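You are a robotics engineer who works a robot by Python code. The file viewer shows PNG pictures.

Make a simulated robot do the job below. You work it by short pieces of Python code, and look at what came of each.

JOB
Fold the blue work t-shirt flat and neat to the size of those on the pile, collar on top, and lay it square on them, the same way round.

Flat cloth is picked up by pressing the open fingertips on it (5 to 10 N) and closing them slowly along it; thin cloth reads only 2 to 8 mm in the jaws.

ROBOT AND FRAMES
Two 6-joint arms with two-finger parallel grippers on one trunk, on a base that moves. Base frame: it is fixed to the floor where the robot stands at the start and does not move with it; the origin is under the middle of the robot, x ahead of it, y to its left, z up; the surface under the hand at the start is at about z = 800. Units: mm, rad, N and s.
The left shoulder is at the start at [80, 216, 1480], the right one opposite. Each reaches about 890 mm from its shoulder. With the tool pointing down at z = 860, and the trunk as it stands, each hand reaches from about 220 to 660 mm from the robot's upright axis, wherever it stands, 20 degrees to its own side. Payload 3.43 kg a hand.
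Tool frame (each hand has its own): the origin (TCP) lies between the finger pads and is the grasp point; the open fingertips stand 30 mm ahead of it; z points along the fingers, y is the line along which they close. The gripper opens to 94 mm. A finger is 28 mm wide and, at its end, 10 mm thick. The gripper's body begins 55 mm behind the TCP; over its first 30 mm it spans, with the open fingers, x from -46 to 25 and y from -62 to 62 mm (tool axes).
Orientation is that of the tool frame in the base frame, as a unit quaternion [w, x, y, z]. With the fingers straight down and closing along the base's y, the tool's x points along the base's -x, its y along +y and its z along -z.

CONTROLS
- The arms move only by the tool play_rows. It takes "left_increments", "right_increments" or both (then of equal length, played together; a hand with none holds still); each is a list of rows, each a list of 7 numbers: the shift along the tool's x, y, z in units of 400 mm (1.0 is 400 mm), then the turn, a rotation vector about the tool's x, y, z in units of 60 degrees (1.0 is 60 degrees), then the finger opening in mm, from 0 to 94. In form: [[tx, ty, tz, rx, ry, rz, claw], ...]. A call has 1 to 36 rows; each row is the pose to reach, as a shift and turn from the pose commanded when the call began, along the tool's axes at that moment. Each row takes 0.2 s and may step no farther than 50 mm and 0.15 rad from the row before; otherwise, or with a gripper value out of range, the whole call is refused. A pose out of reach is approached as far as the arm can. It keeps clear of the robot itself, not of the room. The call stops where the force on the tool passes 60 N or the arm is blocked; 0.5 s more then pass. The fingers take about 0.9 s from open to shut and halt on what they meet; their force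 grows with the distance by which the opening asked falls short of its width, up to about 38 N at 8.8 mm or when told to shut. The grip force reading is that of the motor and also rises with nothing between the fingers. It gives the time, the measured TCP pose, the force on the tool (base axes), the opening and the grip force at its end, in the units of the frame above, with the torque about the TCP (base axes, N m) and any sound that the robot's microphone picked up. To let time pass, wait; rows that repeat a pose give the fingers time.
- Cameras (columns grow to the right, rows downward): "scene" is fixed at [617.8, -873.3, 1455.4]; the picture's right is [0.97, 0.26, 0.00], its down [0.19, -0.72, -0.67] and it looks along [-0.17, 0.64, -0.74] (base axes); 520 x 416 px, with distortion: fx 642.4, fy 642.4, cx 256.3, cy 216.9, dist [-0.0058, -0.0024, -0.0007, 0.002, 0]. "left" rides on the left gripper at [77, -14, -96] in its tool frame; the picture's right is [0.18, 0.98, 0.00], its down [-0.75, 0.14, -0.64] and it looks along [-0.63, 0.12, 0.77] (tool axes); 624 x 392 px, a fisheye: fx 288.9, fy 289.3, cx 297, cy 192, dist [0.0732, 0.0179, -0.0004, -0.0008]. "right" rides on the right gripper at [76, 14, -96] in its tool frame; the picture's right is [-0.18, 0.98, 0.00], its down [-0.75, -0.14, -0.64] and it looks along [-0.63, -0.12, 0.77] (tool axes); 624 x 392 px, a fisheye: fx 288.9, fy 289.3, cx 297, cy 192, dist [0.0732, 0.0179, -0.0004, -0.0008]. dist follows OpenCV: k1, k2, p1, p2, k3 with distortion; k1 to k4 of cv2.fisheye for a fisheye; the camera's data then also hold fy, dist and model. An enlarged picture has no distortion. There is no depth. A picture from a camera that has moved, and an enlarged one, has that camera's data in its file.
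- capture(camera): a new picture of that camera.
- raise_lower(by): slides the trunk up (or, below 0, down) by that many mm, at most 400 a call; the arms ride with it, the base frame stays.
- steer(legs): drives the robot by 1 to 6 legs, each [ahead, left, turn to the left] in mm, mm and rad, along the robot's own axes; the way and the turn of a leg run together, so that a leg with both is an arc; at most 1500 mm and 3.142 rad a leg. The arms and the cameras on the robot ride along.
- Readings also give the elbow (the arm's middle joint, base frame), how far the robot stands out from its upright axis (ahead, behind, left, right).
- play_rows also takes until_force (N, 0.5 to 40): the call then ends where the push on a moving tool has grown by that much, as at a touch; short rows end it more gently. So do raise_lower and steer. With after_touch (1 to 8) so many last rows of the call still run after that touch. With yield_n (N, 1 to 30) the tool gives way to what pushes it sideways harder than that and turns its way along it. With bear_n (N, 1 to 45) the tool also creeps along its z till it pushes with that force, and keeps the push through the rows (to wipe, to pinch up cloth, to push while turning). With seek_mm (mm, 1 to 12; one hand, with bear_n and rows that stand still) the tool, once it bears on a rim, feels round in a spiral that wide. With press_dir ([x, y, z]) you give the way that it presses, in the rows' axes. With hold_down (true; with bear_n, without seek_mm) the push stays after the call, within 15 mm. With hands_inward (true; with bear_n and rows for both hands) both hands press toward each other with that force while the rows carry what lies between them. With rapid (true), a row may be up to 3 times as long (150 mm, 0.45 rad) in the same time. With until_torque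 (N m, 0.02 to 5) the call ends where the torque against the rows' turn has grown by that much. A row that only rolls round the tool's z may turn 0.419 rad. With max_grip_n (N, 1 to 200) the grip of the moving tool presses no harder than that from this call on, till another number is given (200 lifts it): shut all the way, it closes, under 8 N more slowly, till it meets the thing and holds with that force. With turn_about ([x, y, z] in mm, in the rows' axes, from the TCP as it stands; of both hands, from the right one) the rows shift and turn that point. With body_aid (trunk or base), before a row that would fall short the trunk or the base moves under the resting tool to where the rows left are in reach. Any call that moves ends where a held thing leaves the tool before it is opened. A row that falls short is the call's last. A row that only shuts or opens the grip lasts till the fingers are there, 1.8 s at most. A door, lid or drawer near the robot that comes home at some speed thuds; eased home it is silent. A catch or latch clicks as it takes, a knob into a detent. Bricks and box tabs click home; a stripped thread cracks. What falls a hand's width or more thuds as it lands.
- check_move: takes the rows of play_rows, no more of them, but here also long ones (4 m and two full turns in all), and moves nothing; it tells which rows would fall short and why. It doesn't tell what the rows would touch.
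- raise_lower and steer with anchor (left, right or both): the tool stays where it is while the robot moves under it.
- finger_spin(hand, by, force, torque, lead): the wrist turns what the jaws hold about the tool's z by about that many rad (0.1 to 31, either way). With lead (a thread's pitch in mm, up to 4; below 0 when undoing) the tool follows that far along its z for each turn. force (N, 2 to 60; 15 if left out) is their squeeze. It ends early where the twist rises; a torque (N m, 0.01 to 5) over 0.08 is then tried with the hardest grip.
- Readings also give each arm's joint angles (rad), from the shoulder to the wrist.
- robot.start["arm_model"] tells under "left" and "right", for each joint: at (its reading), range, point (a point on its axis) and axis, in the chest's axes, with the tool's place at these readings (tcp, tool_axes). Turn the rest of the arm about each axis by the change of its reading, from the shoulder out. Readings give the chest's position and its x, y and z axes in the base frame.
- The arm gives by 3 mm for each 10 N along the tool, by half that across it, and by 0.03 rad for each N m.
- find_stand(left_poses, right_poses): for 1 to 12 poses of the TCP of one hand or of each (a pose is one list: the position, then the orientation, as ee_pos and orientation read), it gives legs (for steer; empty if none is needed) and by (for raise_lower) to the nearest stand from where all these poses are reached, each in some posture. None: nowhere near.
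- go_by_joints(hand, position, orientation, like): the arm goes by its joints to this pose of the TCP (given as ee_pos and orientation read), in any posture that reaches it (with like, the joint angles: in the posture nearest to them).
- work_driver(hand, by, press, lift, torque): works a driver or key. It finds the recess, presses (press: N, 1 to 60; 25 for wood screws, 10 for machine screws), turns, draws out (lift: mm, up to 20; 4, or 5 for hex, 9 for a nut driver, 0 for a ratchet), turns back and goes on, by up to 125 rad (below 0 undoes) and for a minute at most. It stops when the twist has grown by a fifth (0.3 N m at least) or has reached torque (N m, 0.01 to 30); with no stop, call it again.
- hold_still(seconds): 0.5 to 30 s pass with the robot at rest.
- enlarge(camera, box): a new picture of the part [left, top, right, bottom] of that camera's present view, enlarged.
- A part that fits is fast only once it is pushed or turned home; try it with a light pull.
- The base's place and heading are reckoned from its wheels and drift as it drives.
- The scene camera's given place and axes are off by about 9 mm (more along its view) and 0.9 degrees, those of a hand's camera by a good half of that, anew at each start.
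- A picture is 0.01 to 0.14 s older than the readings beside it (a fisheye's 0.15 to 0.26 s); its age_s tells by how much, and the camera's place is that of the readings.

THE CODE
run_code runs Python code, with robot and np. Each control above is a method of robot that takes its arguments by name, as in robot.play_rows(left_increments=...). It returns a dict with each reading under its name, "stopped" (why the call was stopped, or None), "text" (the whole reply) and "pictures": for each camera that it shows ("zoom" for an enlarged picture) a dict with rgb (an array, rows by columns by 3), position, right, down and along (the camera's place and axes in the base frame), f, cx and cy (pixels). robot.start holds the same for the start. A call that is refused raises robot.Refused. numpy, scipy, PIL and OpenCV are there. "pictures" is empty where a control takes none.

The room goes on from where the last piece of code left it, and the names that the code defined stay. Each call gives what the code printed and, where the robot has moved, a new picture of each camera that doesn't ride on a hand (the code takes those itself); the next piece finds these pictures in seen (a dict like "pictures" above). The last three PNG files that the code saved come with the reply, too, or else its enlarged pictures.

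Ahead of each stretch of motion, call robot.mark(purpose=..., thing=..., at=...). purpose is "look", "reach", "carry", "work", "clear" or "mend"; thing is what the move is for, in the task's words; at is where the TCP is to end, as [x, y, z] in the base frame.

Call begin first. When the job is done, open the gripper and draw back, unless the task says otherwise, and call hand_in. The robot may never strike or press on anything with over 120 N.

Request:
begin()

```text
The code runs in /workdir/runs/start0.
t: 0.0
left_ee_pos: [545.5, -21.0, 1067.5]
left_orientation: [0.0, 0.0, 1.0, 0.0]
left_wrist_force: [0.0, 0.0, 0.0]
left_torque: [0.0, 0.0, 0.0]
left_gripper_width: 93.9
left_grip_force: 0.0
left_joint angles: [-0.469, 0.527, 0.0, 1.436, 0.0, -1.963, 0.469]
left_elbow: [271.0, 119.0, 1185.0]
right_ee_pos: [326.4, -490.1, 1011.9]
right_orientation: [0.0, 0.0, 1.0, 0.0]
right_wrist_force: [0.0, 0.0, 0.0]
right_torque: [0.0, 0.0, 0.0]
right_gripper_width: 93.9
right_grip_force: 0.0
right_joint angles: [0.84, 0.073, 0.0, 1.918, 0.0, -1.991, -0.84]
right_elbow: [122.0, -263.0, 1121.0]
trunk travel left (down, up): [-811.0, 29.0]
robot x, y, heading: [-1.4, -2.4, 0.003]
stands out: [600.0, 330.0, 310.0, 550.0]
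chest position: [0.3, -0.2, 1479.8]
chest axes: [[1.0, 0.0, -0.0002], [0.0, 1.0, 0.0001], [0.0002, -0.0001, 1.0]]
at 0 s; pictures: scene
```

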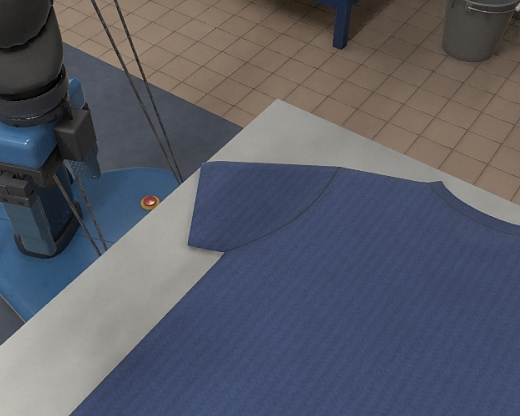

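```python
from PIL import Image
import pickle
print(robot.start.keys())
print({k:v for k,v in robot.start['pictures']['scene'].items() if k!='rgb'})
P={}
for c in ['left','right']:
    r=robot.capture(camera=c)
    p=r['pictures'][c]
    P[c]=p
    print({k:v for k,v in p.items() if k!='rgb'})
    Image.fromarray(p['rgb']).resize((1248,784),Image.LANCZOS).save(f'{c}0.png')
print(robot.start['arm_model'])
```

```text
dict_keys(['stopped', 'text', 't', 'left_ee_pos', 'left_orientation', 'left_wrist_force', 'left_torque', 'left_gripper_width', 'left_grip_force', 'left_joint angles', 'left_elbow', 'right_ee_pos', 'right_orientation', 'right_wrist_force', 'right_torque', 'right_gripper_width', 'right_grip_force', 'right_joint angles', 'right_elbow', 'trunk travel left (down, up)', 'robot x, y, heading', 'stands out', 'chest position', 'chest axes', 'pictures', 'arm_model'])
{'position': array([ 617.8, -873.3, 1455.4]), 'right': array([0.9661, 0.2582, 0.    ]), 'down': array([ 0.1922, -0.7193, -0.6675]), 'along': array([-0.1723,  0.6449, -0.7446]), 'f': 642.4, 'cx': 256.3, 'cy': 216.9, 'fy': 642.4, 'dist': array([-0.0058, -0.0024, -0.0007,  0.002 ,  0.    ]), 'model': 'radial', 'age_s': 0.093}
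{'position': array([ 469.8,  -35.4, 1165.3]), 'right': array([-0.1844,  0.9828, -0.001 ]), 'down': array([0.7532, 0.1419, 0.6423]), 'along': array([ 0.6315,  0.1176, -0.7664]), 'f': 288.9, 'cx': 297.0, 'cy': 192.0, 'fy': 289.3, 'dist': array([ 0.0732,  0.0179, -0.0004, -0.0008]), 'model': 'fisheye', 'age_s': 0.234}
{'position': array([ 250.1, -476.5, 1108.3]), 'right': array([ 1.831e-01,  9.831e-01, -8.000e-04]), 'down': array([ 0.7533, -0.1398,  0.6426]), 'along': array([ 0.6316, -0.1182, -0.7662]), 'f': 288.9, 'cx': 297.0, 'cy': 192.0, 'fy': 289.3, 'dist': array([ 0.0732,  0.0179, -0.0004, -0.0008]), 'model': 'fisheye', 'age_s': 0.241}
{'left': {'at': [-0.47019, 0.52709, 0.0, 1.43676, 0.0, -1.9635, 0.47019], 'range': [[-1.8675, 1.8675], [-1.15192, 2.16421], [0.0, 0.0], [0.03491, 2.56563], [-2.86234, 2.86234], [-2.00713, 2.00713], [-3.00197, 3.00197]], 'point': [[79.7, 215.8, 102.1], [79.7, 215.8, 0.2], [128.5, 191.0, -93.8], [270.8, 118.7, -294.4], [367.1, 69.7, -289.6], [544.9, -20.7, -206.9], [545.0, -20.7, -276.9]], 'axis': [[-0.0002, 0.0001, 1.0], [-0.4531, -0.8915, 0.0], [0.0, 0.0, 0.0], [-0.4531, -0.8915, 0.0], [-0.8234, 0.4185, -0.3832], [-0.4531, -0.8915, 0.0001], [-0.0006, 0.0004, 1.0]], 'slides': [False, False, False, False, False, False, False], 'tcp': [545.1, -20.7, -411.9], 'tool_axes': [[-1.0, 0.0, -0.0006], [0.0, 1.0, -0.0004], [0.0006, -0.0004, -1.0]]}, 'right': {'at': [0.8395, 0.07365, 0.0, 1.91777, 0.00017, -1.99107, -0.8402], 'range': [[-1.8675, 1.8675], [-1.15192, 2.16421], [0.0, 0.0], [0.03491, 2.56563], [-2.86234, 2.86234], [-2.00713, 2.00713], [-3.00197, 3.00197]], 'point': [[79.7, -215.5, 102.1], [79.7, -215.5, 0.2], [85.1, -221.4, -108.2], [122.2, -262.8, -358.5], [194.3, -343.1, -350.7], [325.9, -489.8, -262.5], [325.9, -489.9, -332.5]], 'axis':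 [[0.0002, -0.0001, -1.0], [-0.7443, -0.6678, -0.0001], [0.0, 0.0, 0.0], [-0.7443, -0.6678, -0.0001], [0.6095, -0.6794, 0.4086], [-0.7443, -0.6679, -0.0002], [0.0006, -0.0004, -1.0]], 'slides': [False, False, False, False, False, False, False], 'tcp': [326.0, -489.9, -467.5], 'tool_axes': [[-1.0, -0.0007, -0.0006], [-0.0007, 1.0, -0.0004], [0.0006, -0.0004, -1.0]]}}
at 0 s; pictures: left0.png, right0.png
```

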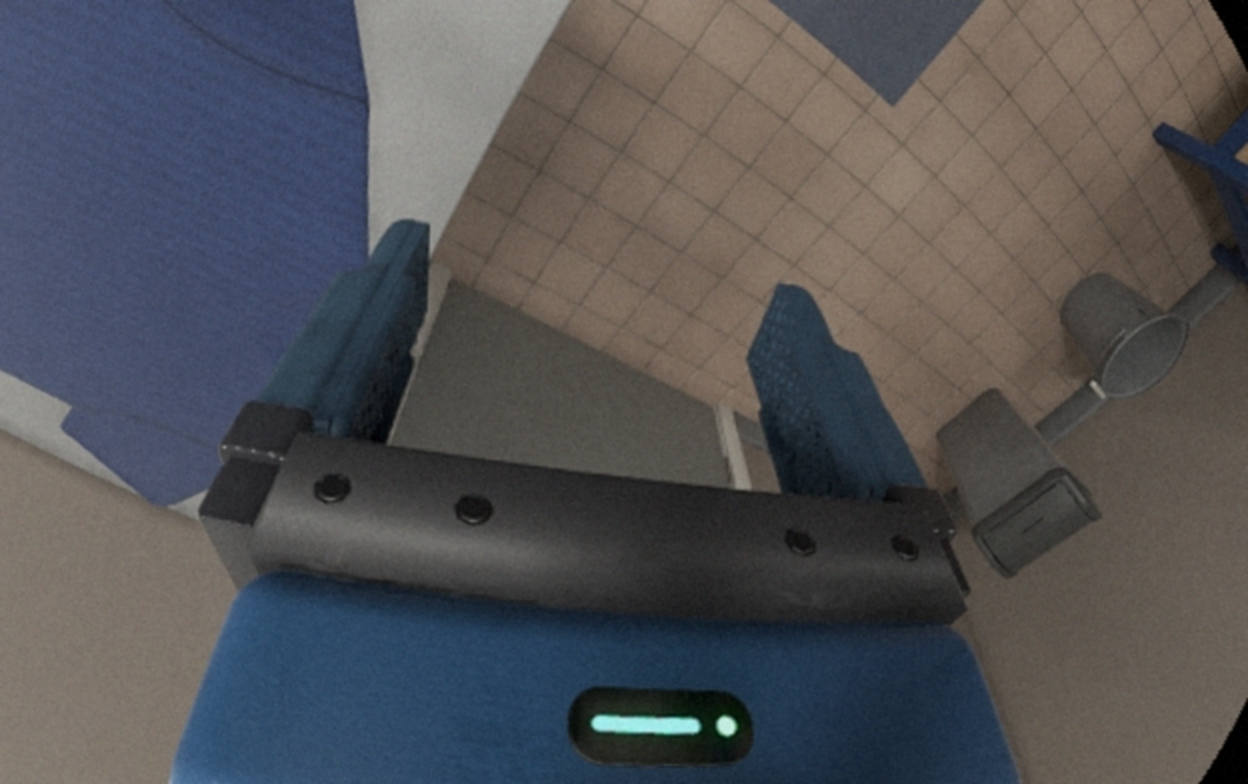

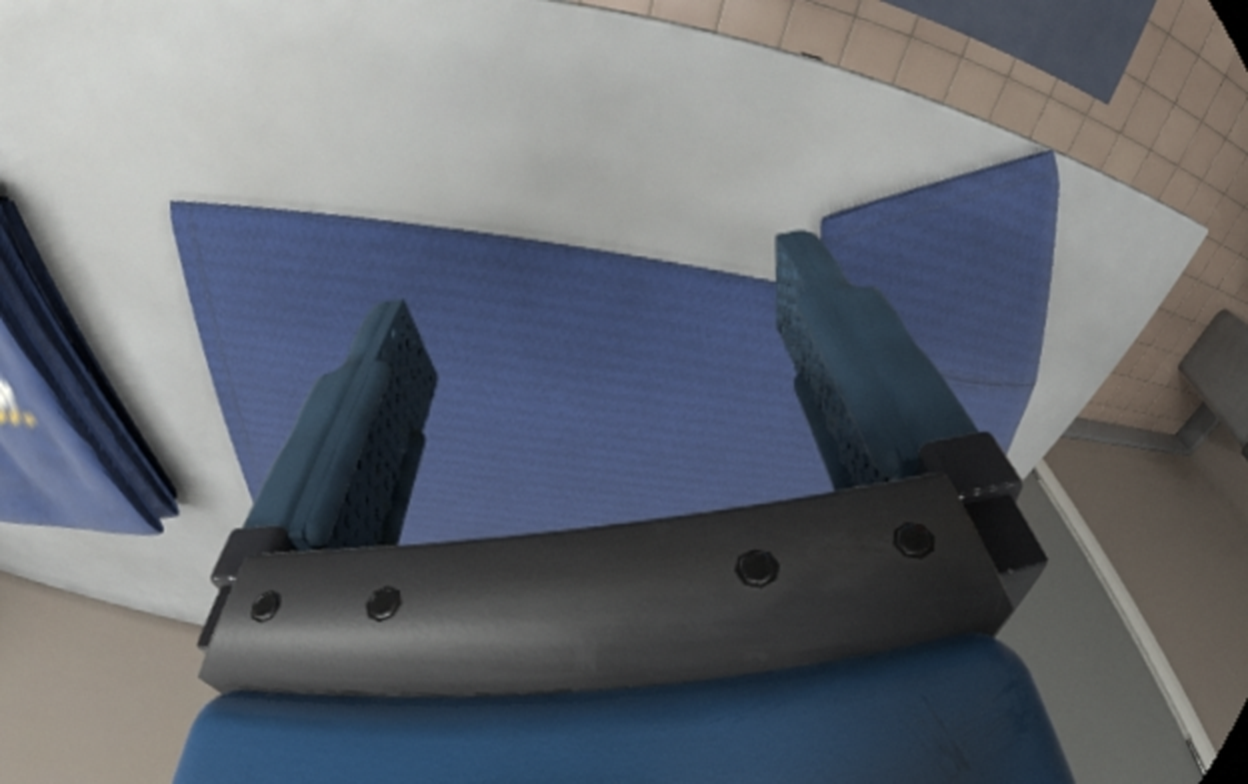

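```python
import cv2
from PIL import ImageDraw
def proj(p,X):
    X=np.asarray(X,float)
    d=X-np.array(p['position'])
    x=d@np.array(p['right']);y=d@np.array(p['down']);z=d@np.array(p['along'])
    fy=p.get('fy',p['f'])
    D=p.get('dist',None)
    if p.get('model')=='fisheye':
        r=np.hypot(x,y);th=np.arctan2(r,z)
        td=th*(1+D[0]*th**2+D[1]*th**4+D[2]*th**6+D[3]*th**8)
        s=td/np.maximum(r,1e-9)
        u=p['f']*x*s+p['cx'];v=fy*y*s+p['cy']
        ok=th<1.45
    else:
        zz=np.where(z>1e-6,z,1e-6)
        a=x/zz;b=y/zz
        if D is not None and len(D)>=5:
            r2=a*a+b*b;k=1+D[0]*r2+D[1]*r2**2+D[4]*r2**3
            a,b=a*k+2*D[2]*a*b+D[3]*(r2+2*a*a),b*k+D[2]*(r2+2*b*b)+2*D[3]*a*b
            ok=(z>0)&(r2<1.5)
        else: ok=z>0
        u=p['f']*a+p['cx'];v=fy*b+p['cy']
    return u,v,ok
def ray(p,u,v):
    fy=p.get('fy',p['f']);D=p.get('dist',None)
    a=(u-p['cx'])/p['f'];b=(v-p['cy'])/fy
    if p.get('model')=='fisheye':
        td=np.hypot(a,b);th=td
        for i in range(30):
            f=th*(1+D[0]*th**2+D[1]*th**4+D[2]*th**6+D[3]*th**8)-td
            df=1+3*D[0]*th**2+5*D[1]*th**4+7*D[2]*th**6+9*D[3]*th**8
            th-=f/df
        s=np.sin(th)/max(td,1e-9)
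        d=np.array([a*s,b*s,np.cos(th)])
    else:
        if D is not None and len(D)>=5:
            K=np.array([[p['f'],0,p['cx']],[0,fy,p['cy']],[0,0,1]])
            a,b=cv2.undistortPoints(np.array([[[u,v]]],float),K,np.array(D))[0,0]
        d=np.array([a,b,1.])
    w=d[0]*np.array(p['right'])+d[1]*np.array(p['down'])+d[2]*np.array(p['along'])
    return w/np.linalg.norm(w)
def hit(p,u,v,z=800):
    w=ray(p,u,v);o=np.array(p['position'])
    return o+w*(z-o[2])/w[2]
def ortho(p,xr=(0,1400),yr=(-1500,300),z=800,s=0.6,grid=100):
    # image: x up, y left
    H=int((xr[1]-xr[0])*s);W=int((yr[1]-yr[0])*s)
    xs=xr[1]-np.arange(H)/s;ys=yr[1]-np.arange(W)/s
    X=np.stack(np.broadcast_arrays(xs[:,None],ys[None,:],np.full((1,1),z)),-1)
    u,v,ok=proj(p,X)
    im=cv2.remap(p['rgb'],u.astype(np.float32),v.astype(np.float32),cv2.INTER_CUBIC)
    im[~ok]=0
    im=Image.fromarray(im);d=ImageDraw.Draw(im,'RGBA')
    if grid:
        for x in range(int(np.ceil(xr[0]/grid))*grid,int(xr[1]),grid):
            r=(xr[1]-x)*s;d.line([(0,r),(W,r)],fill=(255,255,0,70));d.text((2,r),str(x),fill=(255,0,0,255))
        for y in range(int(np.ceil(yr[0]/grid))*grid,int(yr[1]),grid):
            c=(yr[1]-y)*s;d.line([(c,0),(c,H)],fill=(255,255,0,70));d.text((c+2,2),str(y),fill=(255,0,0,255))
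    return im
P['scene']=robot.start['pictures']['scene']
for c in P: ortho(P[c]).save(f'o_{c}.png')
```

```text
code2:53: RuntimeWarning: overflow encountered in cast
  im=cv2.remap(p['rgb'],u.astype(np.float32),v.astype(np.float32),cv2.INTER_CUBIC)
at 0 s; pictures: o_left.png, o_right.png, o_scene.png
```

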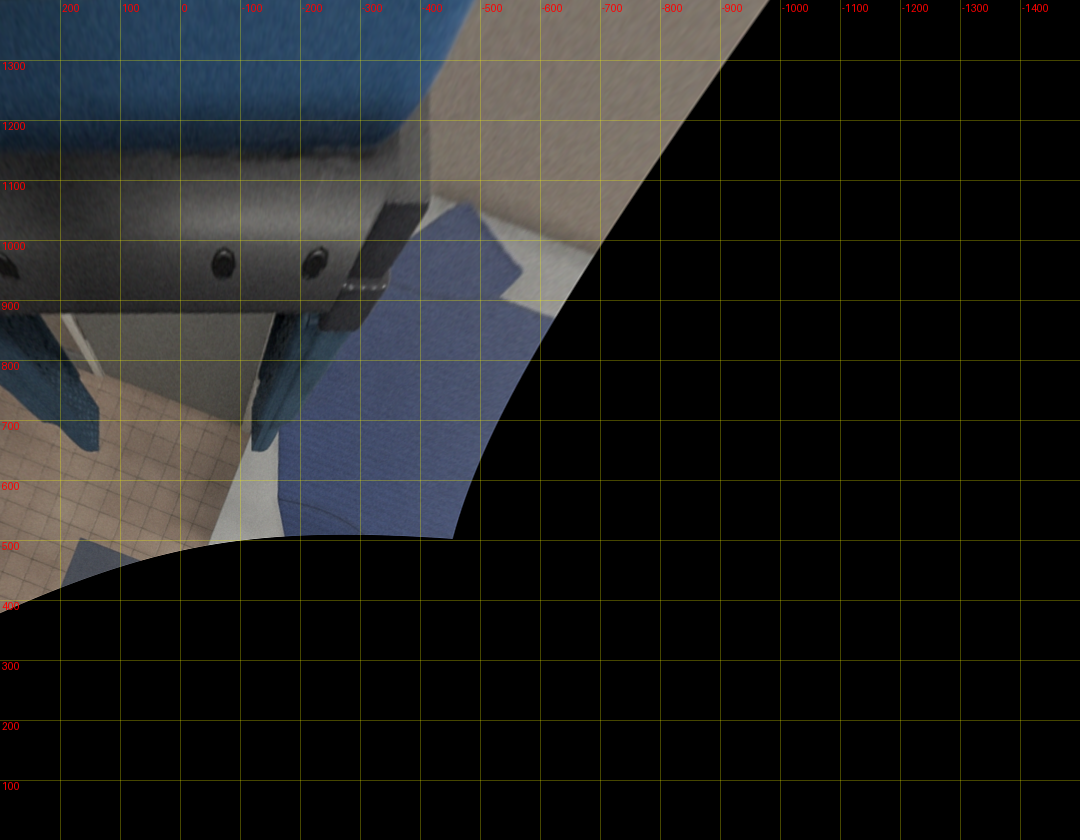

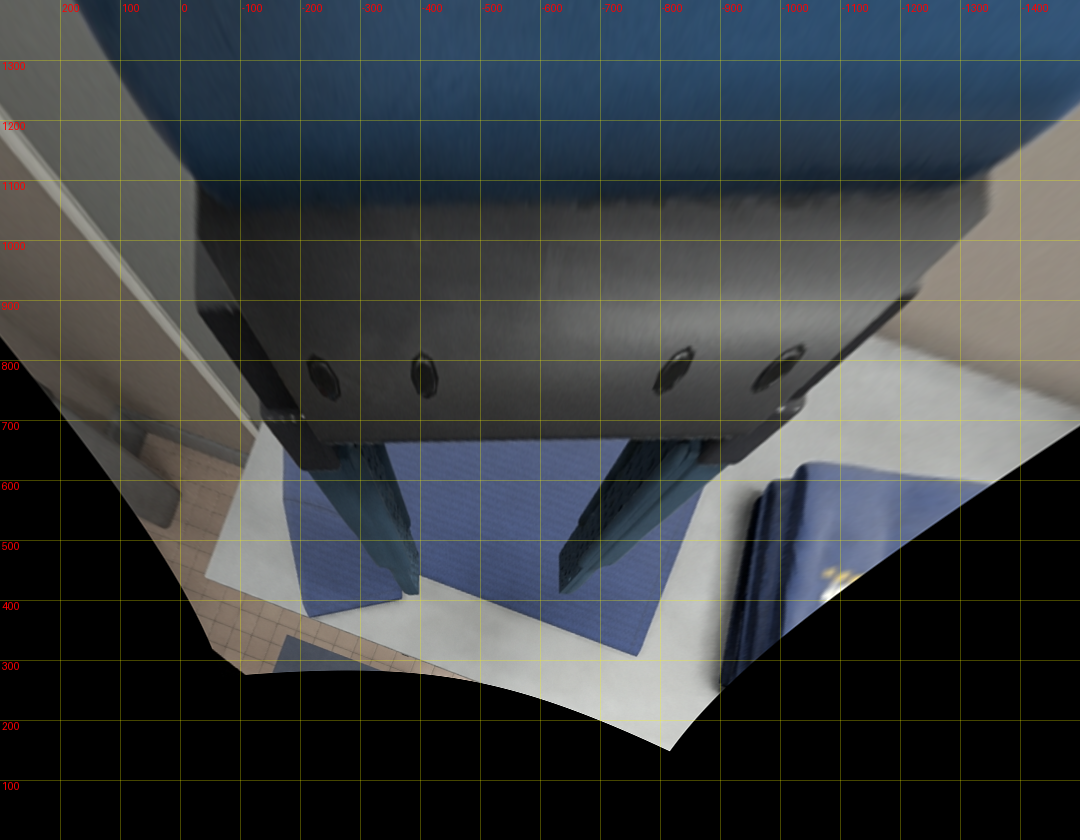

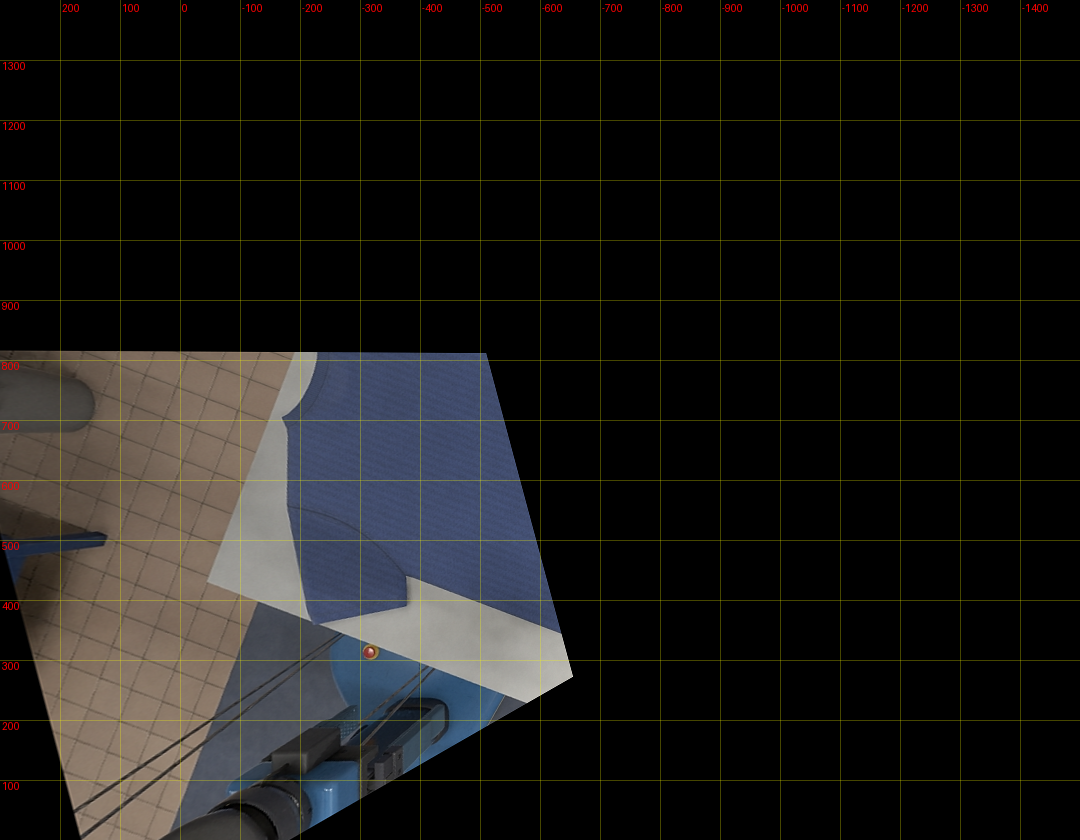

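```python
r=robot.enlarge(camera='scene',box=[0,60,260,360]); Image.fromarray(r['pictures']['zoom']['rgb']).save('z1.png'); print(r['pictures']['zoom']['rgb'].shape)
r=robot.enlarge(camera='right',box=[0,70,160,330]); Image.fromarray(r['pictures']['zoom']['rgb']).save('z2.png'); print({k:v for k,v in r['pictures']['zoom'].items() if k!='rgb'})
r=robot.enlarge(camera='scene',box=[300,120,520,296]); Image.fromarray(r['pictures']['zoom']['rgb']).save('z3.png')
```

```text
(417, 520, 3)
{'position': array([ 250.1, -476.5, 1108.3]), 'right': array([ 1.831e-01,  9.831e-01, -8.000e-04]), 'down': array([ 0.7533, -0.1398,  0.6426]), 'along': array([ 0.6316, -0.1182, -0.7662]), 'f': 473.3, 'cx': 791.0, 'cy': 289.7, 'age_s': 0.241}
at 0 s; pictures: z1.png, z2.png, z3.png
```

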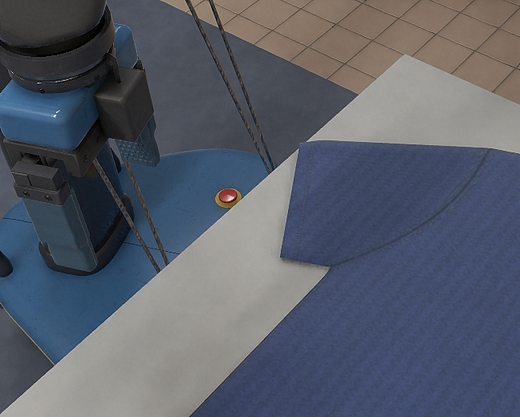

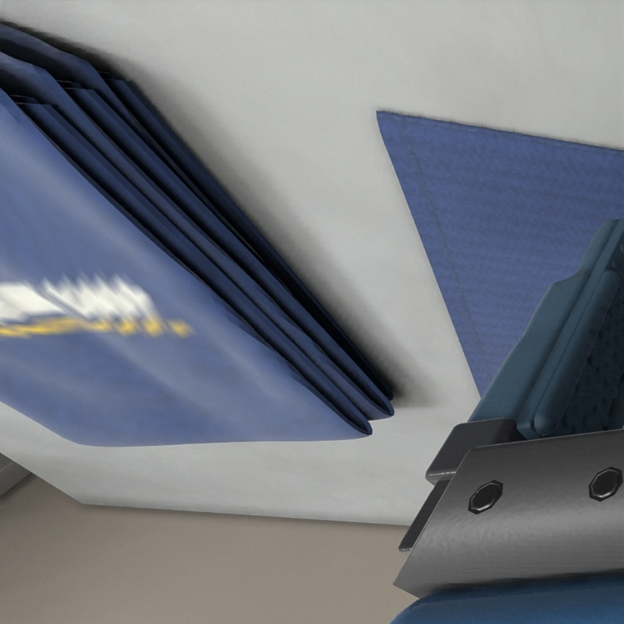

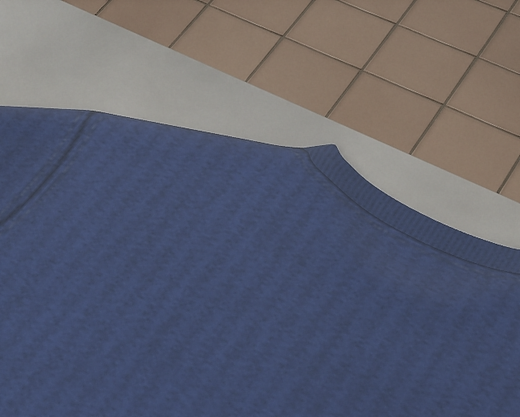

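```python
from scipy.spatial.transform import Rotation as Rot
ps=P['scene']
for X in [(0,0,0),(0,0,300),(0,0,800),(0,0,1200),(300,0,300),(0,300,300),(0,-300,300),(326,-490,982),(545,-21,1037),(271,119,1185),(122,-263,1121)]:
    u,v,ok=proj(ps,X);print(X,np.round([u,v]))
for nm,(u,v) in dict(estop=(150,202),baseL=(160,169),baseL2=(110,172),baseR=(20,318),baseR2=(2,295),w1a=(100,0),w1b=(178,184),w2a=(116,0),w2b=(182,181),w3a=(55,180),w3b=(100,254),w4a=(78,180),w4b=(105,250)).items():
    print(nm,[np.round(hit(ps,u,v,z)[:2]).tolist() for z in (150,250,350,600,800,1000,1200)])
print(robot.start['text'])
```

```text
(0, 0, 0) [121. 299.]
(0, 0, 300) [101. 227.]
(0, 0, 800) [51. 45.]
(0, 0, 1200) [ -19. -212.]
(300, 0, 300) [221. 253.]
(0, 300, 300) [147. 146.]
(0, -300, 300) [ 41. 332.]
(326, -490, 982) [ 76. 201.]
(545, -21, 1037) [367. -39.]
(271, 119, 1185) [ 201. -210.]
(122, -263, 1121) [-26. -57.]
estop [[15.0, 235.0], [61.0, 150.0], [107.0, 65.0], [223.0, -147.0], [315.0, -317.0], [407.0, -487.0], [500.0, -657.0]]
baseL [[-5.0, 366.0], [42.0, 271.0], [90.0, 176.0], [210.0, -61.0], [305.0, -251.0], [400.0, -441.0], [496.0, -631.0]]
baseL2 [[-142.0, 317.0], [-84.0, 226.0], [-25.0, 135.0], [120.0, -93.0], [236.0, -276.0], [353.0, -458.0], [469.0, -640.0]]
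baseR [[-148.0, -204.0], [-89.0, -255.0], [-31.0, -306.0], [116.0, -435.0], [233.0, -537.0], [351.0, -640.0], [468.0, -742.0]]
baseR2 [[-224.0, -155.0], [-160.0, -210.0], [-95.0, -265.0], [66.0, -403.0], [195.0, -513.0], [324.0, -623.0], [453.0, -733.0]]
w1a [[-572.0, 1202.0], [-481.0, 1043.0], [-390.0, 884.0], [-162.0, 487.0], [20.0, 169.0], [203.0, -149.0], [385.0, -467.0]]
w1b [[67.0, 322.0], [109.0, 230.0], [151.0, 139.0], [257.0, -90.0], [341.0, -273.0], [425.0, -456.0], [510.0, -640.0]]
w2a [[-511.0, 1218.0], [-425.0, 1058.0], [-338.0, 898.0], [-122.0, 497.0], [51.0, 177.0], [224.0, -144.0], [397.0, -464.0]]
w2b [[74.0, 336.0], [115.0, 243.0], [157.0, 151.0], [261.0, -81.0], [345.0, -266.0], [428.0, -451.0], [511.0, -637.0]]
w3a [[-282.0, 245.0], [-213.0, 160.0], [-144.0, 74.0], [28.0, -140.0], [166.0, -312.0], [304.0, -483.0], [442.0, -654.0]]
w3b [[-43.0, 27.0], [7.0, -42.0], [58.0, -111.0], [185.0, -283.0], [286.0, -421.0], [387.0, -559.0], [488.0, -697.0]]
w4a [[-218.0, 262.0], [-154.0, 175.0], [-90.0, 88.0], [70.0, -129.0], [198.0, -303.0], [326.0, -477.0], [454.0, -651.0]]
w4b [[-36.0, 43.0], [14.0, -27.0], [64.0, -97.0], [189.0, -273.0], [289.0, -413.0], [390.0, -554.0], [490.0, -694.0]]
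t: 0.0
left_ee_pos: [545.5, -21.0, 1067.5]
left_orientation: [0.0, 0.0, 1.0, 0.0]
left_wrist_force: [0.0, 0.0, 0.0]
left_torque: [0.0, 0.0, 0.0]
left_gripper_width: 93.9
left_grip_force: 0.0
left_joint angles: [-0.469, 0.527, 0.0, 1.436, 0.0, -1.963, 0.469]
left_elbow: [271.0, 119.0, 1185.0]
right_ee_pos: [326.4, -490.1, 1011.9]
right_orientation: [0.0, 0.0, 1.0, 0.0]
right_wrist_force: [0.0, 0.0, 0.0]
right_torque: [0.0, 0.0, 0.0]
right_gripper_width: 93.9
right_grip_force: 0.0
right_joint angles: [0.84, 0.073, 0.0, 1.918, 0.0, -1.991, -0.84]
right_elbow: [122.0, -263.0, 1121.0]
trunk travel left (down, up): [-811.0, 29.0]
robot x, y, heading: [-1.4, -2.4, 0.003]
stands out: [600.0, 330.0, 310.0, 550.0]
chest position: [0.3, -0.2, 1479.8]
chest axes: [[1.0, 0.0, -0.0002], [0.0, 1.0, 0.0001], [0.0002, -0.0001, 1.0]]
at 0 s; pictures: none, as the robot has not moved
```

```python
def plane(p,a,b):
    n=np.cross(ray(p,*a),ray(p,*b));n/=np.linalg.norm(n);return n,n@np.array(p['position'])
for A,B in [(((100,0),(178,184)),((55,180),(100,254))),(((116,0),(182,181)),((78,180),(105,250))),(((100,0),(178,184)),((78,180),(105,250))),(((116,0),(182,181)),((55,180),(100,254)))]:
    n1,d1=plane(ps,*A);n2,d2=plane(ps,*B);n2=n2*np.array([1,-1,1])
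    print([np.round(np.linalg.solve(np.array([n1,n2,[0,0,1]]),[d1,d2,z])).tolist() for z in (200,400,600,800,1000,1300)])
AM=robot.start['arm_model']
IDX=[0,1,3,4,5,6]
def fk(h,q):
    m=AM[h];R=np.eye(3);t=np.zeros(3);pts=[]
    for i in range(7):
        a=np.array(m['axis'][i]);p=np.array(m['point'][i])
        pts.append(R@p+t)
        if i==2: continue
        Ri=Rot.from_rotvec(a/np.linalg.norm(a)*(q[i]-m['at'][i])).as_matrix()
        t=R@(p-Ri@p)+t;R=R@Ri
    return R@np.array(m['tcp'])+t,R@np.array(m['tool_axes']).T,pts
for h in ['left','right']:
    x,R,pts=fk(h,[0,0,0,0,0,0,0]);print(h,np.round(x),np.round(R,2),np.round(pts))
r=robot.enlarge(camera='scene',box=[60,0,240,144]); Image.fromarray(r['pictures']['zoom']['rgb']).save('z1.png')
r=robot.enlarge(camera='scene',box=[40,140,220,284]); Image.fromarray(r['pictures']['zoom']['rgb']).save('z2.png')
```

```text
[[163.0, 172.0, 200.0], [114.0, 173.0, 400.0], [65.0, 174.0, 600.0], [16.0, 175.0, 800.0], [-33.0, 176.0, 1000.0], [-106.0, 177.0, 1300.0]]
[[157.0, 195.0, 200.0], [128.0, 180.0, 400.0], [99.0, 164.0, 600.0], [70.0, 148.0, 800.0], [41.0, 132.0, 1000.0], [-2.0, 109.0, 1300.0]]
[[151.0, 188.0, 200.0], [118.0, 167.0, 400.0], [85.0, 147.0, 600.0], [52.0, 126.0, 800.0], [18.0, 105.0, 1000.0], [-31.0, 74.0, 1300.0]]
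[[169.0, 178.0, 200.0], [125.0, 184.0, 400.0], [82.0, 189.0, 600.0], [39.0, 195.0, 800.0], [-5.0, 201.0, 1000.0], [-70.0, 210.0, 1300.0]]
left [  80.  216. -885.] [[-1. -0.  0.]
 [-0.  1. -0.]
 [-0. -0. -1.]] [[  80.  216.  102.]
 [  80.  216.    0.]
 [  80.  216. -109.]
 [ 117.  216. -362.]
 [  80.  216. -464.]
 [  80.  216. -680.]
 [  80.  216. -750.]]
right [  80. -216. -885.] [[-1.  0.  0.]
 [ 0.  1. -0.]
 [-0. -0. -1.]] [[  80. -216.  102.]
 [  80. -216.    0.]
 [  80. -215. -108.]
 [ 117. -216. -362.]
 [  80. -216. -464.]
 [  80. -216. -680.]
 [  80. -216. -750.]]
at 0 s; pictures: z1.png, z2.png
```

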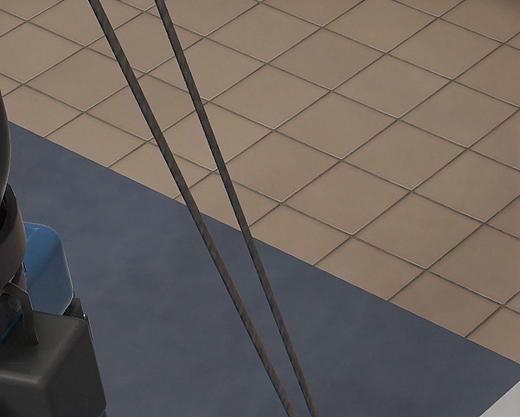

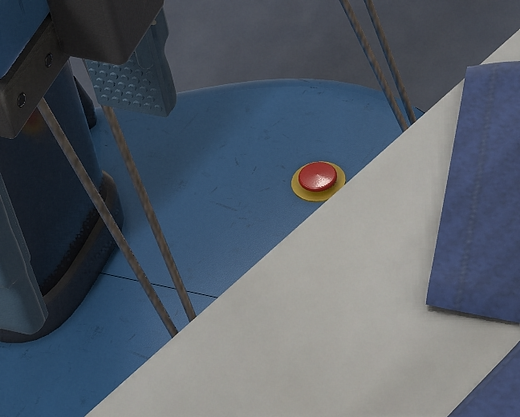

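```python
pr=P['right'];pl=P['left']
def zoom(cam,box,name=None):
    r=robot.enlarge(camera=cam,box=[int(b) for b in box]);p=r['pictures']['zoom']
    if name: Image.fromarray(p['rgb']).save(name)
    return p
S={'corner':(277.5,99),'front':(0,346),'left':(520,204),'sl_top':(201.5,163.5),'sl_bot':(188.5,244),'armpit':(224,252),'side':(70,415),'shoulder':(338,167.5),'neck':(441,181)}
for k,v in S.items(): print('scene',k,np.round(hit(ps,*v)))
Rr={'corner':(1207,231),'front':(560,2),'left':(1030,475),'sl_top':(1053,151),'sl_bot':(822,219),'hem':(171,202),'hem2':(252,503),'side':(775,281),'shoulder':(1035,383)}
for k,v in Rr.items(): print('right',k,np.round(hit(pr,v[0]/2-.25,v[1]/2-.25)))
Ll={'shoulder':(368,100),'edge':(570,0),'edge2':(435,258),'far armpit':(72,405),'farsl_bot':(62,428),'farsl_top':(163,506),'farside':(0,371)}
for k,v in Ll.items(): print('left',k,np.round(hit(pl,v[0]/2-.25,v[1]/2-.25)))
a=hit(ps,*S['corner']);b=hit(ps,*S['front']);print(np.degrees(np.arctan2(*(a-b)[:2])))
a=hit(pr,603,115);b=hit(pr,280,1);print(np.degrees(np.arctan2(*(a-b)[:2])))
a=hit(pr,387,140);b=hit(pr,85.5,101);print(np.degrees(np.arctan2(*(a-b)[:2])))
zoom('right',[370,0,450,50],'z1.png');
```

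```text
scene corner [433. -46. 800.]
scene front [ 230. -578.  800.]
scene left [ 815. -188.  800.]
scene sl_top [ 360. -224.  800.]
scene sl_bot [ 392. -375.  800.]
scene armpit [ 441. -376.  800.]
scene side [ 346. -634.  800.]
scene shoulder [ 557. -180.  800.]
scene neck [ 705. -170.  800.]
right corner [440. -41. 800.]
right front [ 264. -496.  800.]
right left [ 694. -130.  800.]
right sl_top [ 372. -214.  800.]
right sl_bot [ 404. -369.  800.]
right hem [ 308. -760.  800.]
right hem2 [ 590. -874.  800.]
right side [ 442. -398.  800.]
right shoulder [ 568. -171.  800.]
left shoulder [ 568. -163.  800.]
left edge [492. -46. 800.]
left edge2 [ 676. -113.  800.]
left far armpit [ 904. -531.  800.]
left farsl_bot [ 948. -568.  800.]
left farsl_top [1061. -466.  800.]
left farside [ 873. -625.  800.]
20.877465348440573
21.074838326620892
20.309940800950383
at 0 s; pictures: z1.png
```

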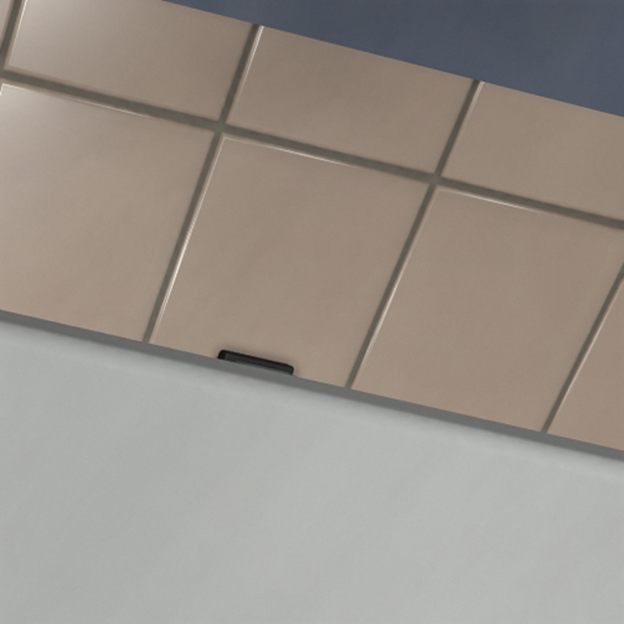

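```python
TH=np.radians(-20.9)
RT=Rot.from_euler('z',TH).as_matrix()   # table -> base
def B(p): return RT@np.array(p,float)
def T(p): return RT.T@np.array(p,float)
def camT(p):
    q=dict(p)
    for k in ['position','right','down','along']: q[k]=T(p[k])
    return q
st=robot.start
def leg_to(u,v,head=0.0):
    x,y,h=st['robot x, y, heading']
    d=B([u,v,0])[:2]-np.array([x,y]);th=TH+head-h
    c,s=np.cos(-h-th/2),np.sin(-h-th/2)
    k=1/np.sinc(th/2/np.pi)
    return [float(k*(c*d[0]-s*d[1])),float(k*(s*d[0]+c*d[1])),float(th)]
def show(r):
    global st
    st=r
    print('t',r['t'],'stopped',r['stopped'])
    for h in ['left','right']:
        print(h,'T',np.round(T(r[h+'_ee_pos']),1),'F',np.round(T(r[h+'_wrist_force']),1),'w',r[h+'_gripper_width'],'gf',r[h+'_grip_force'],'q',r[h+'_joint angles'],'elb',np.round(T(r[h+'_elbow'])))
    x,y,h=r['robot x, y, heading'];print('base',np.round(T([x,y,0])[:2],1),round(h-TH,4),'chest',np.round(T(r['chest position'])),'out',r['stands out'])
def cap(c,name=None):
    p=camT(robot.capture(camera=c)['pictures'][c])
    if name: Image.fromarray(p['rgb']).resize((p['rgb'].shape[1]*2,p['rgb'].shape[0]*2),Image.LANCZOS).save(name)
    return p
L=leg_to(0,-290);print(L)
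robot.mark(purpose='reach',thing='blue work t-shirt',at=B([326,-780,1012]).tolist())
r=robot.steer(legs=[L]);show(r)
pl1=cap('left','l.png');pr1=cap('right','r.png')
```

```text
[-52.37646056442214, -284.09639414826, -0.36777381366681483]
t 3.0 stopped None
left T [ 543.6 -312.2 1067.5] F [ 1.3  1.9 -1. ] w 93.9 gf 0.0 q [-0.469, 0.527, 0.0, 1.436, 0.0, -1.963, 0.469] elb [ 269. -172. 1185.]
right T [ 327.3 -782.5 1011. ] F [ 0.9  0.  -0.5] w 93.9 gf 0.0 q [0.84, 0.073, 0.0, 1.916, 0.0, -1.99, -0.84] elb [ 122. -555. 1121.]
base [  -0.9 -291.4] 0.0028 chest [  -2. -295. 1480.] out [600.0, 370.0, 330.0, 550.0]
at 3 s; pictures: scene, l.png, r.png
```

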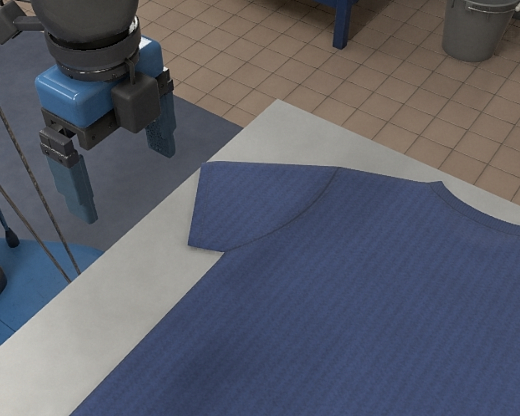

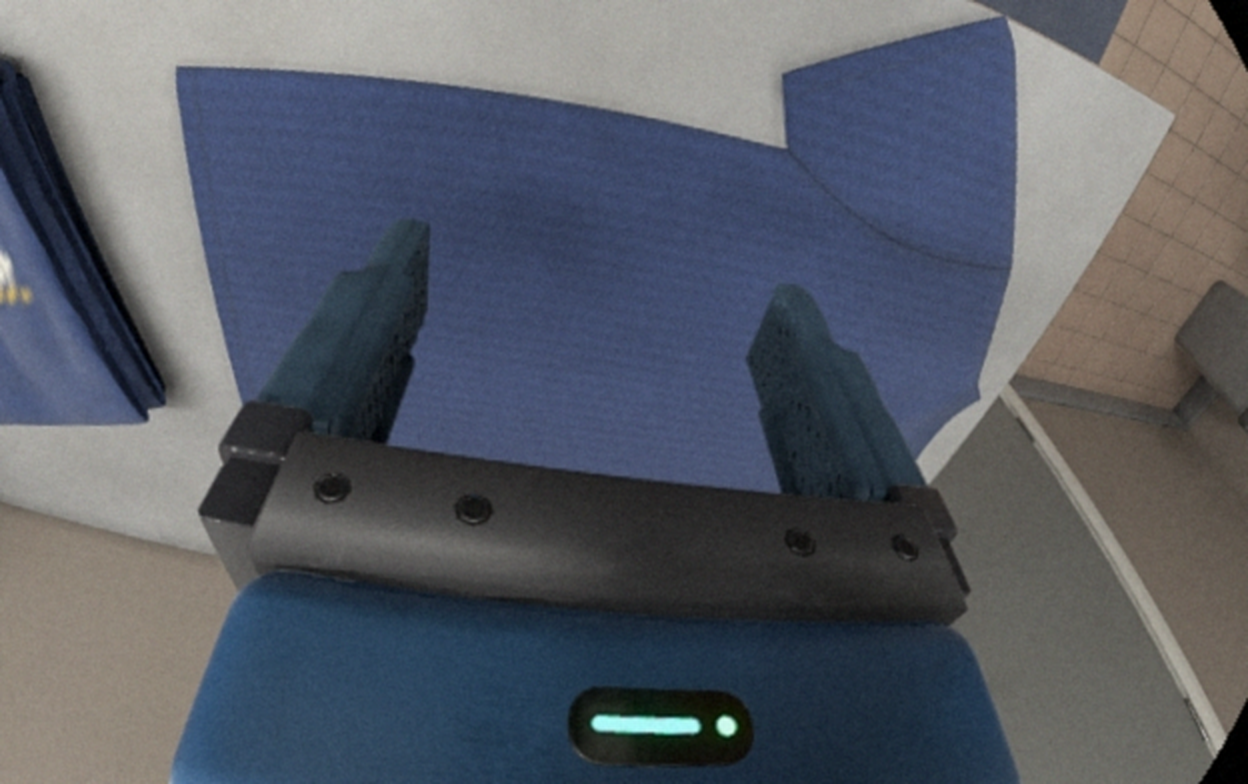

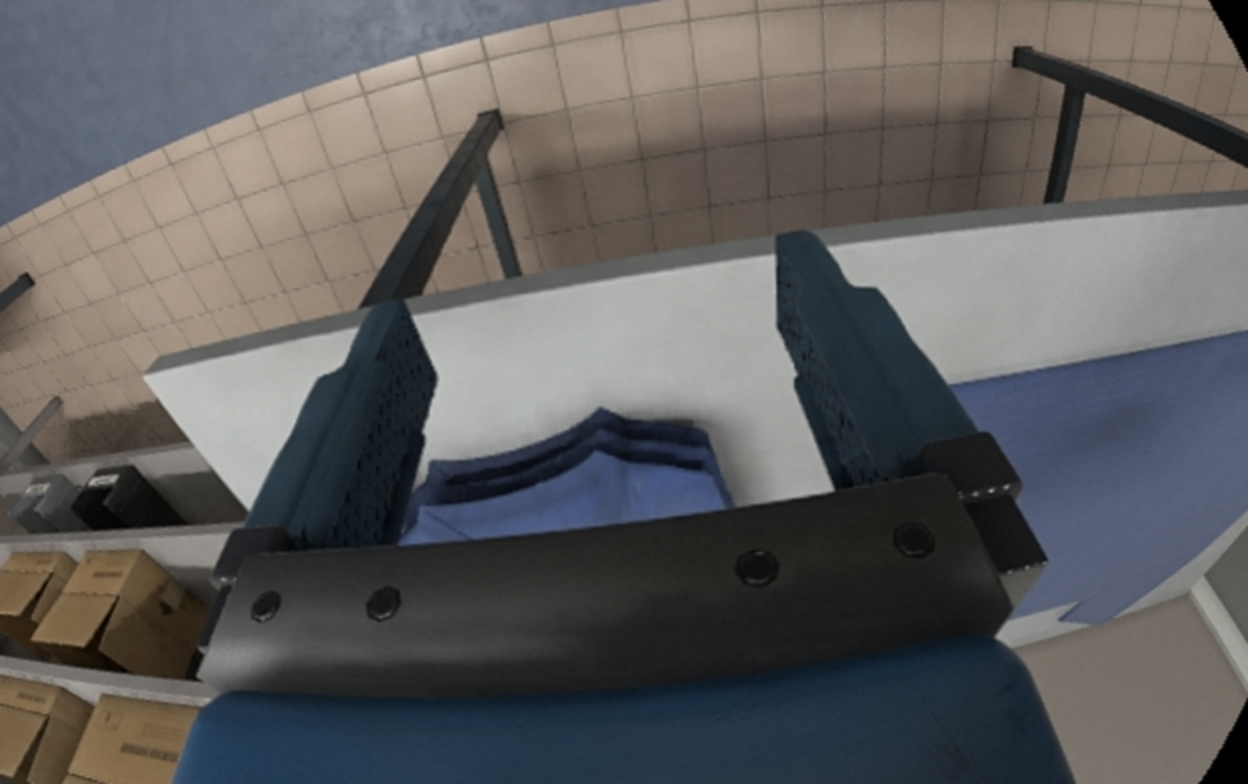

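```python
for nm,(u,v) in dict(legR=(489,112),legR2=(501,125),legL=(1015,48),legL2=(1015,66)).items(): print(nm,np.round(hit(pr1,u/2,v/2,0)))
print('corner',np.round(hit(pr1,144/2,375/2)),np.round(hit(pr1,1247/2,203/2)))
def zoom(cam,box,name=None):
    r=robot.enlarge(camera=cam,box=[int(b) for b in box]);p=camT(r['pictures']['zoom'])
    if name: Image.fromarray(p['rgb']).save(name)
    return p
zr1=zoom('right',[190,170,390,295],'z1.png')
zl1=zoom('left',[0,10,130,240],'z2.png')
ortho(pl1,xr=(300,1300),yr=(-1200,200),s=0.8).save('o.png')
```

```text
legR [  473. -1009.     0.]
legR2 [ 503. -993.    0.]
legL [462.  39.   0.]
legL2 [499.  44.   0.]
corner [  430. -1171.   800.] [ 417. -295.  800.]
at 3 s; pictures: z1.png, z2.png, o.png
```

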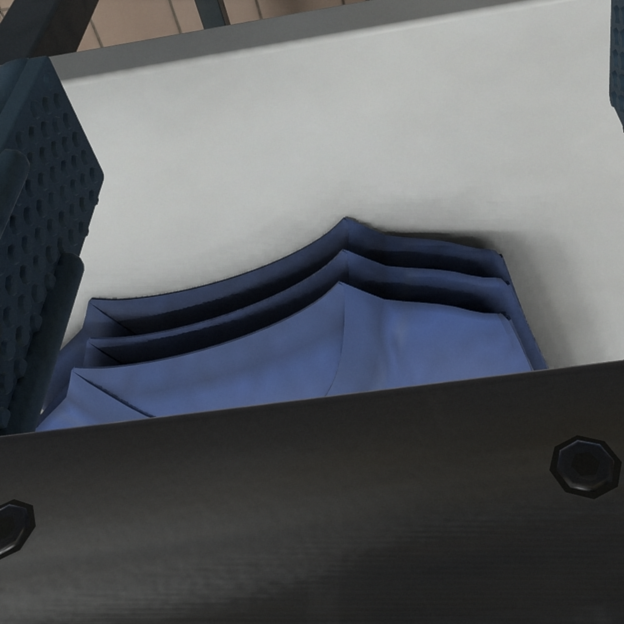

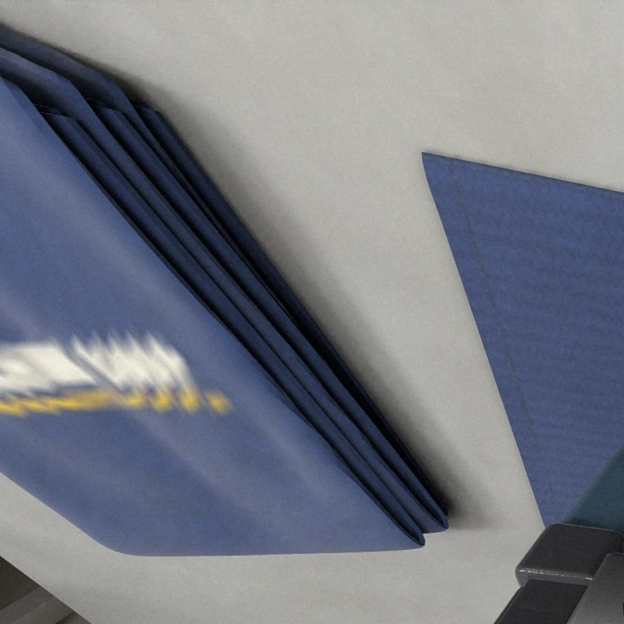

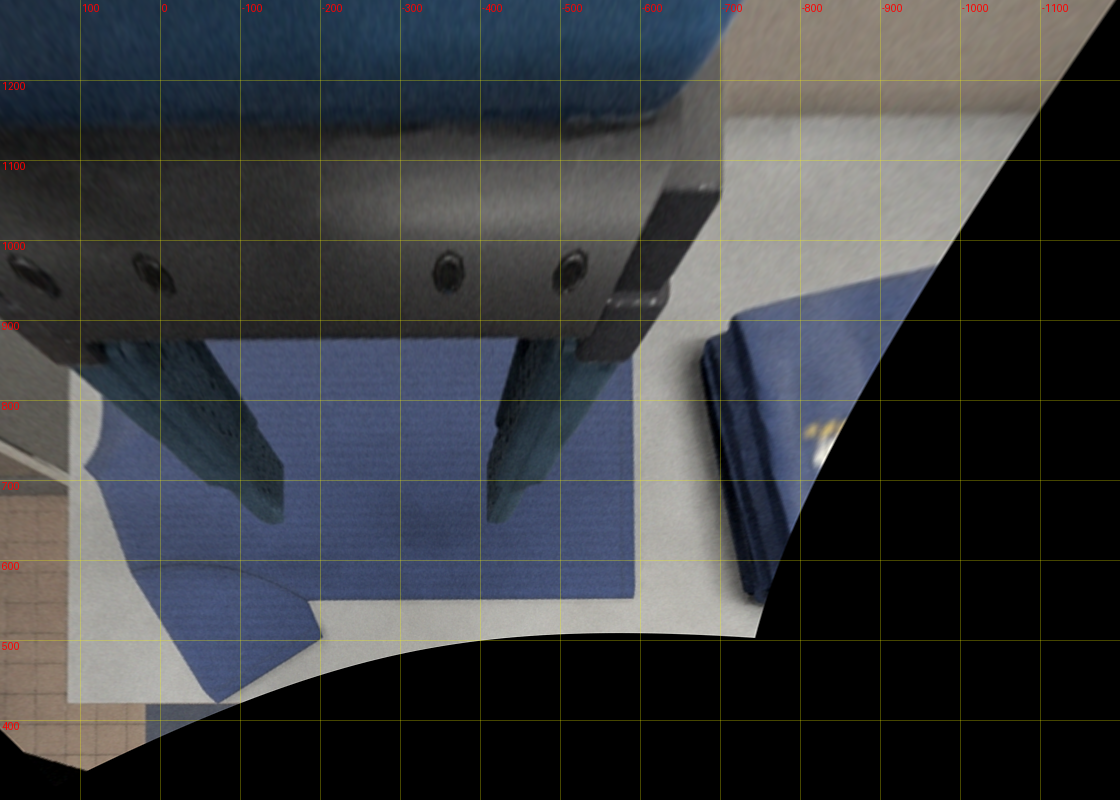

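```python
def tri(obs):
    A=np.zeros((3,3));b=np.zeros(3)
    for p,u,v in obs:
        w=ray(p,u,v);M=np.eye(3)-np.outer(w,w);A+=M;b+=M@np.array(p['position'])
    X=np.linalg.solve(A,b)
    res=[np.linalg.norm(np.cross(X-np.array(p['position']),ray(p,u,v))) for p,u,v in obs]
    return np.round(X,1),np.round(res,1)
psT=camT(ps)
# stays in robot frame
org=np.array([-2,-295,0.])
pn=dict(psT);pn['position']=psT['position']-org
for old in [((100,0),(178,184)),((116,0),(182,181))]:
  for new in [((0,108),(79,273)),((0,187),(72,283))]:
    n1,d1=plane(ps,*old);n2,d2=plane(pn,*new)
    print([np.round(np.linalg.solve(np.array([n1,n2,[0,0,1]]),[d1,d2,z])).tolist() for z in (200,400,600,800,1000,1300)])
for nm,uv in dict(bc=(501,254),bt1=(345,217),bt2=(90,298)).items(): print(nm,[np.round(hit(zr1,*uv,z)) for z in (805,815)])
for nm,uv in dict(tc=(507,314),tt1=(340,281),tt2=(75,368)).items(): print(nm,[np.round(hit(zr1,*uv,z)) for z in (835,845,855)])
for nm,uv in dict(farL=(424,546),farR=(120,553)).items(): print(nm,[np.round(hit(zl1,*uv,z)) for z in (835,845,855)])
print(np.round(hit(zl1,447,526,808)),np.round(hit(zl1,160,110,802)),np.round(hit(zl1,423,153,801)))
zoom('scene',[0,90,200,350],'z1.png');
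```

```text
[[208.0, 110.0, 200.0], [153.0, 119.0, 400.0], [99.0, 128.0, 600.0], [44.0, 136.0, 800.0], [-11.0, 145.0, 1000.0], [-93.0, 159.0, 1300.0]]
[[198.0, 123.0, 200.0], [172.0, 93.0, 400.0], [145.0, 63.0, 600.0], [119.0, 33.0, 800.0], [92.0, 3.0, 1000.0], [52.0, -42.0, 1300.0]]
[[216.0, 106.0, 200.0], [175.0, 109.0, 400.0], [134.0, 112.0, 600.0], [92.0, 114.0, 800.0], [51.0, 117.0, 1000.0], [-11.0, 121.0, 1300.0]]
[[206.0, 121.0, 200.0], [188.0, 89.0, 400.0], [170.0, 56.0, 600.0], [152.0, 24.0, 800.0], [134.0, -8.0, 1000.0], [107.0, -57.0, 1300.0]]
bc [array([ 561., -740.,  805.]), array([ 551., -741.,  815.])]
bt1 [array([ 522., -813.,  805.]), array([ 513., -812.,  815.])]
bt2 [array([ 555., -955.,  805.]), array([ 545., -949.,  815.])]
tc [array([ 572., -742.,  835.]), array([ 560., -743.,  845.]), array([ 548., -744.,  855.])]
tt1 [array([ 534., -818.,  835.]), array([ 524., -816.,  845.]), array([ 514., -814.,  855.])]
tt2 [array([ 574., -964.,  835.]), array([ 562., -956.,  845.]), array([ 550., -949.,  855.])]
farL [array([ 864., -677.,  835.]), array([ 852., -666.,  845.]), array([ 840., -656.,  855.])]
farR [array([ 926., -952.,  835.]), array([ 912., -933.,  845.]), array([ 899., -914.,  855.])]
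[ 864. -674.  808.] [ 559. -726.  802.] [ 553. -589.  801.]
at 3 s; pictures: z1.png
```

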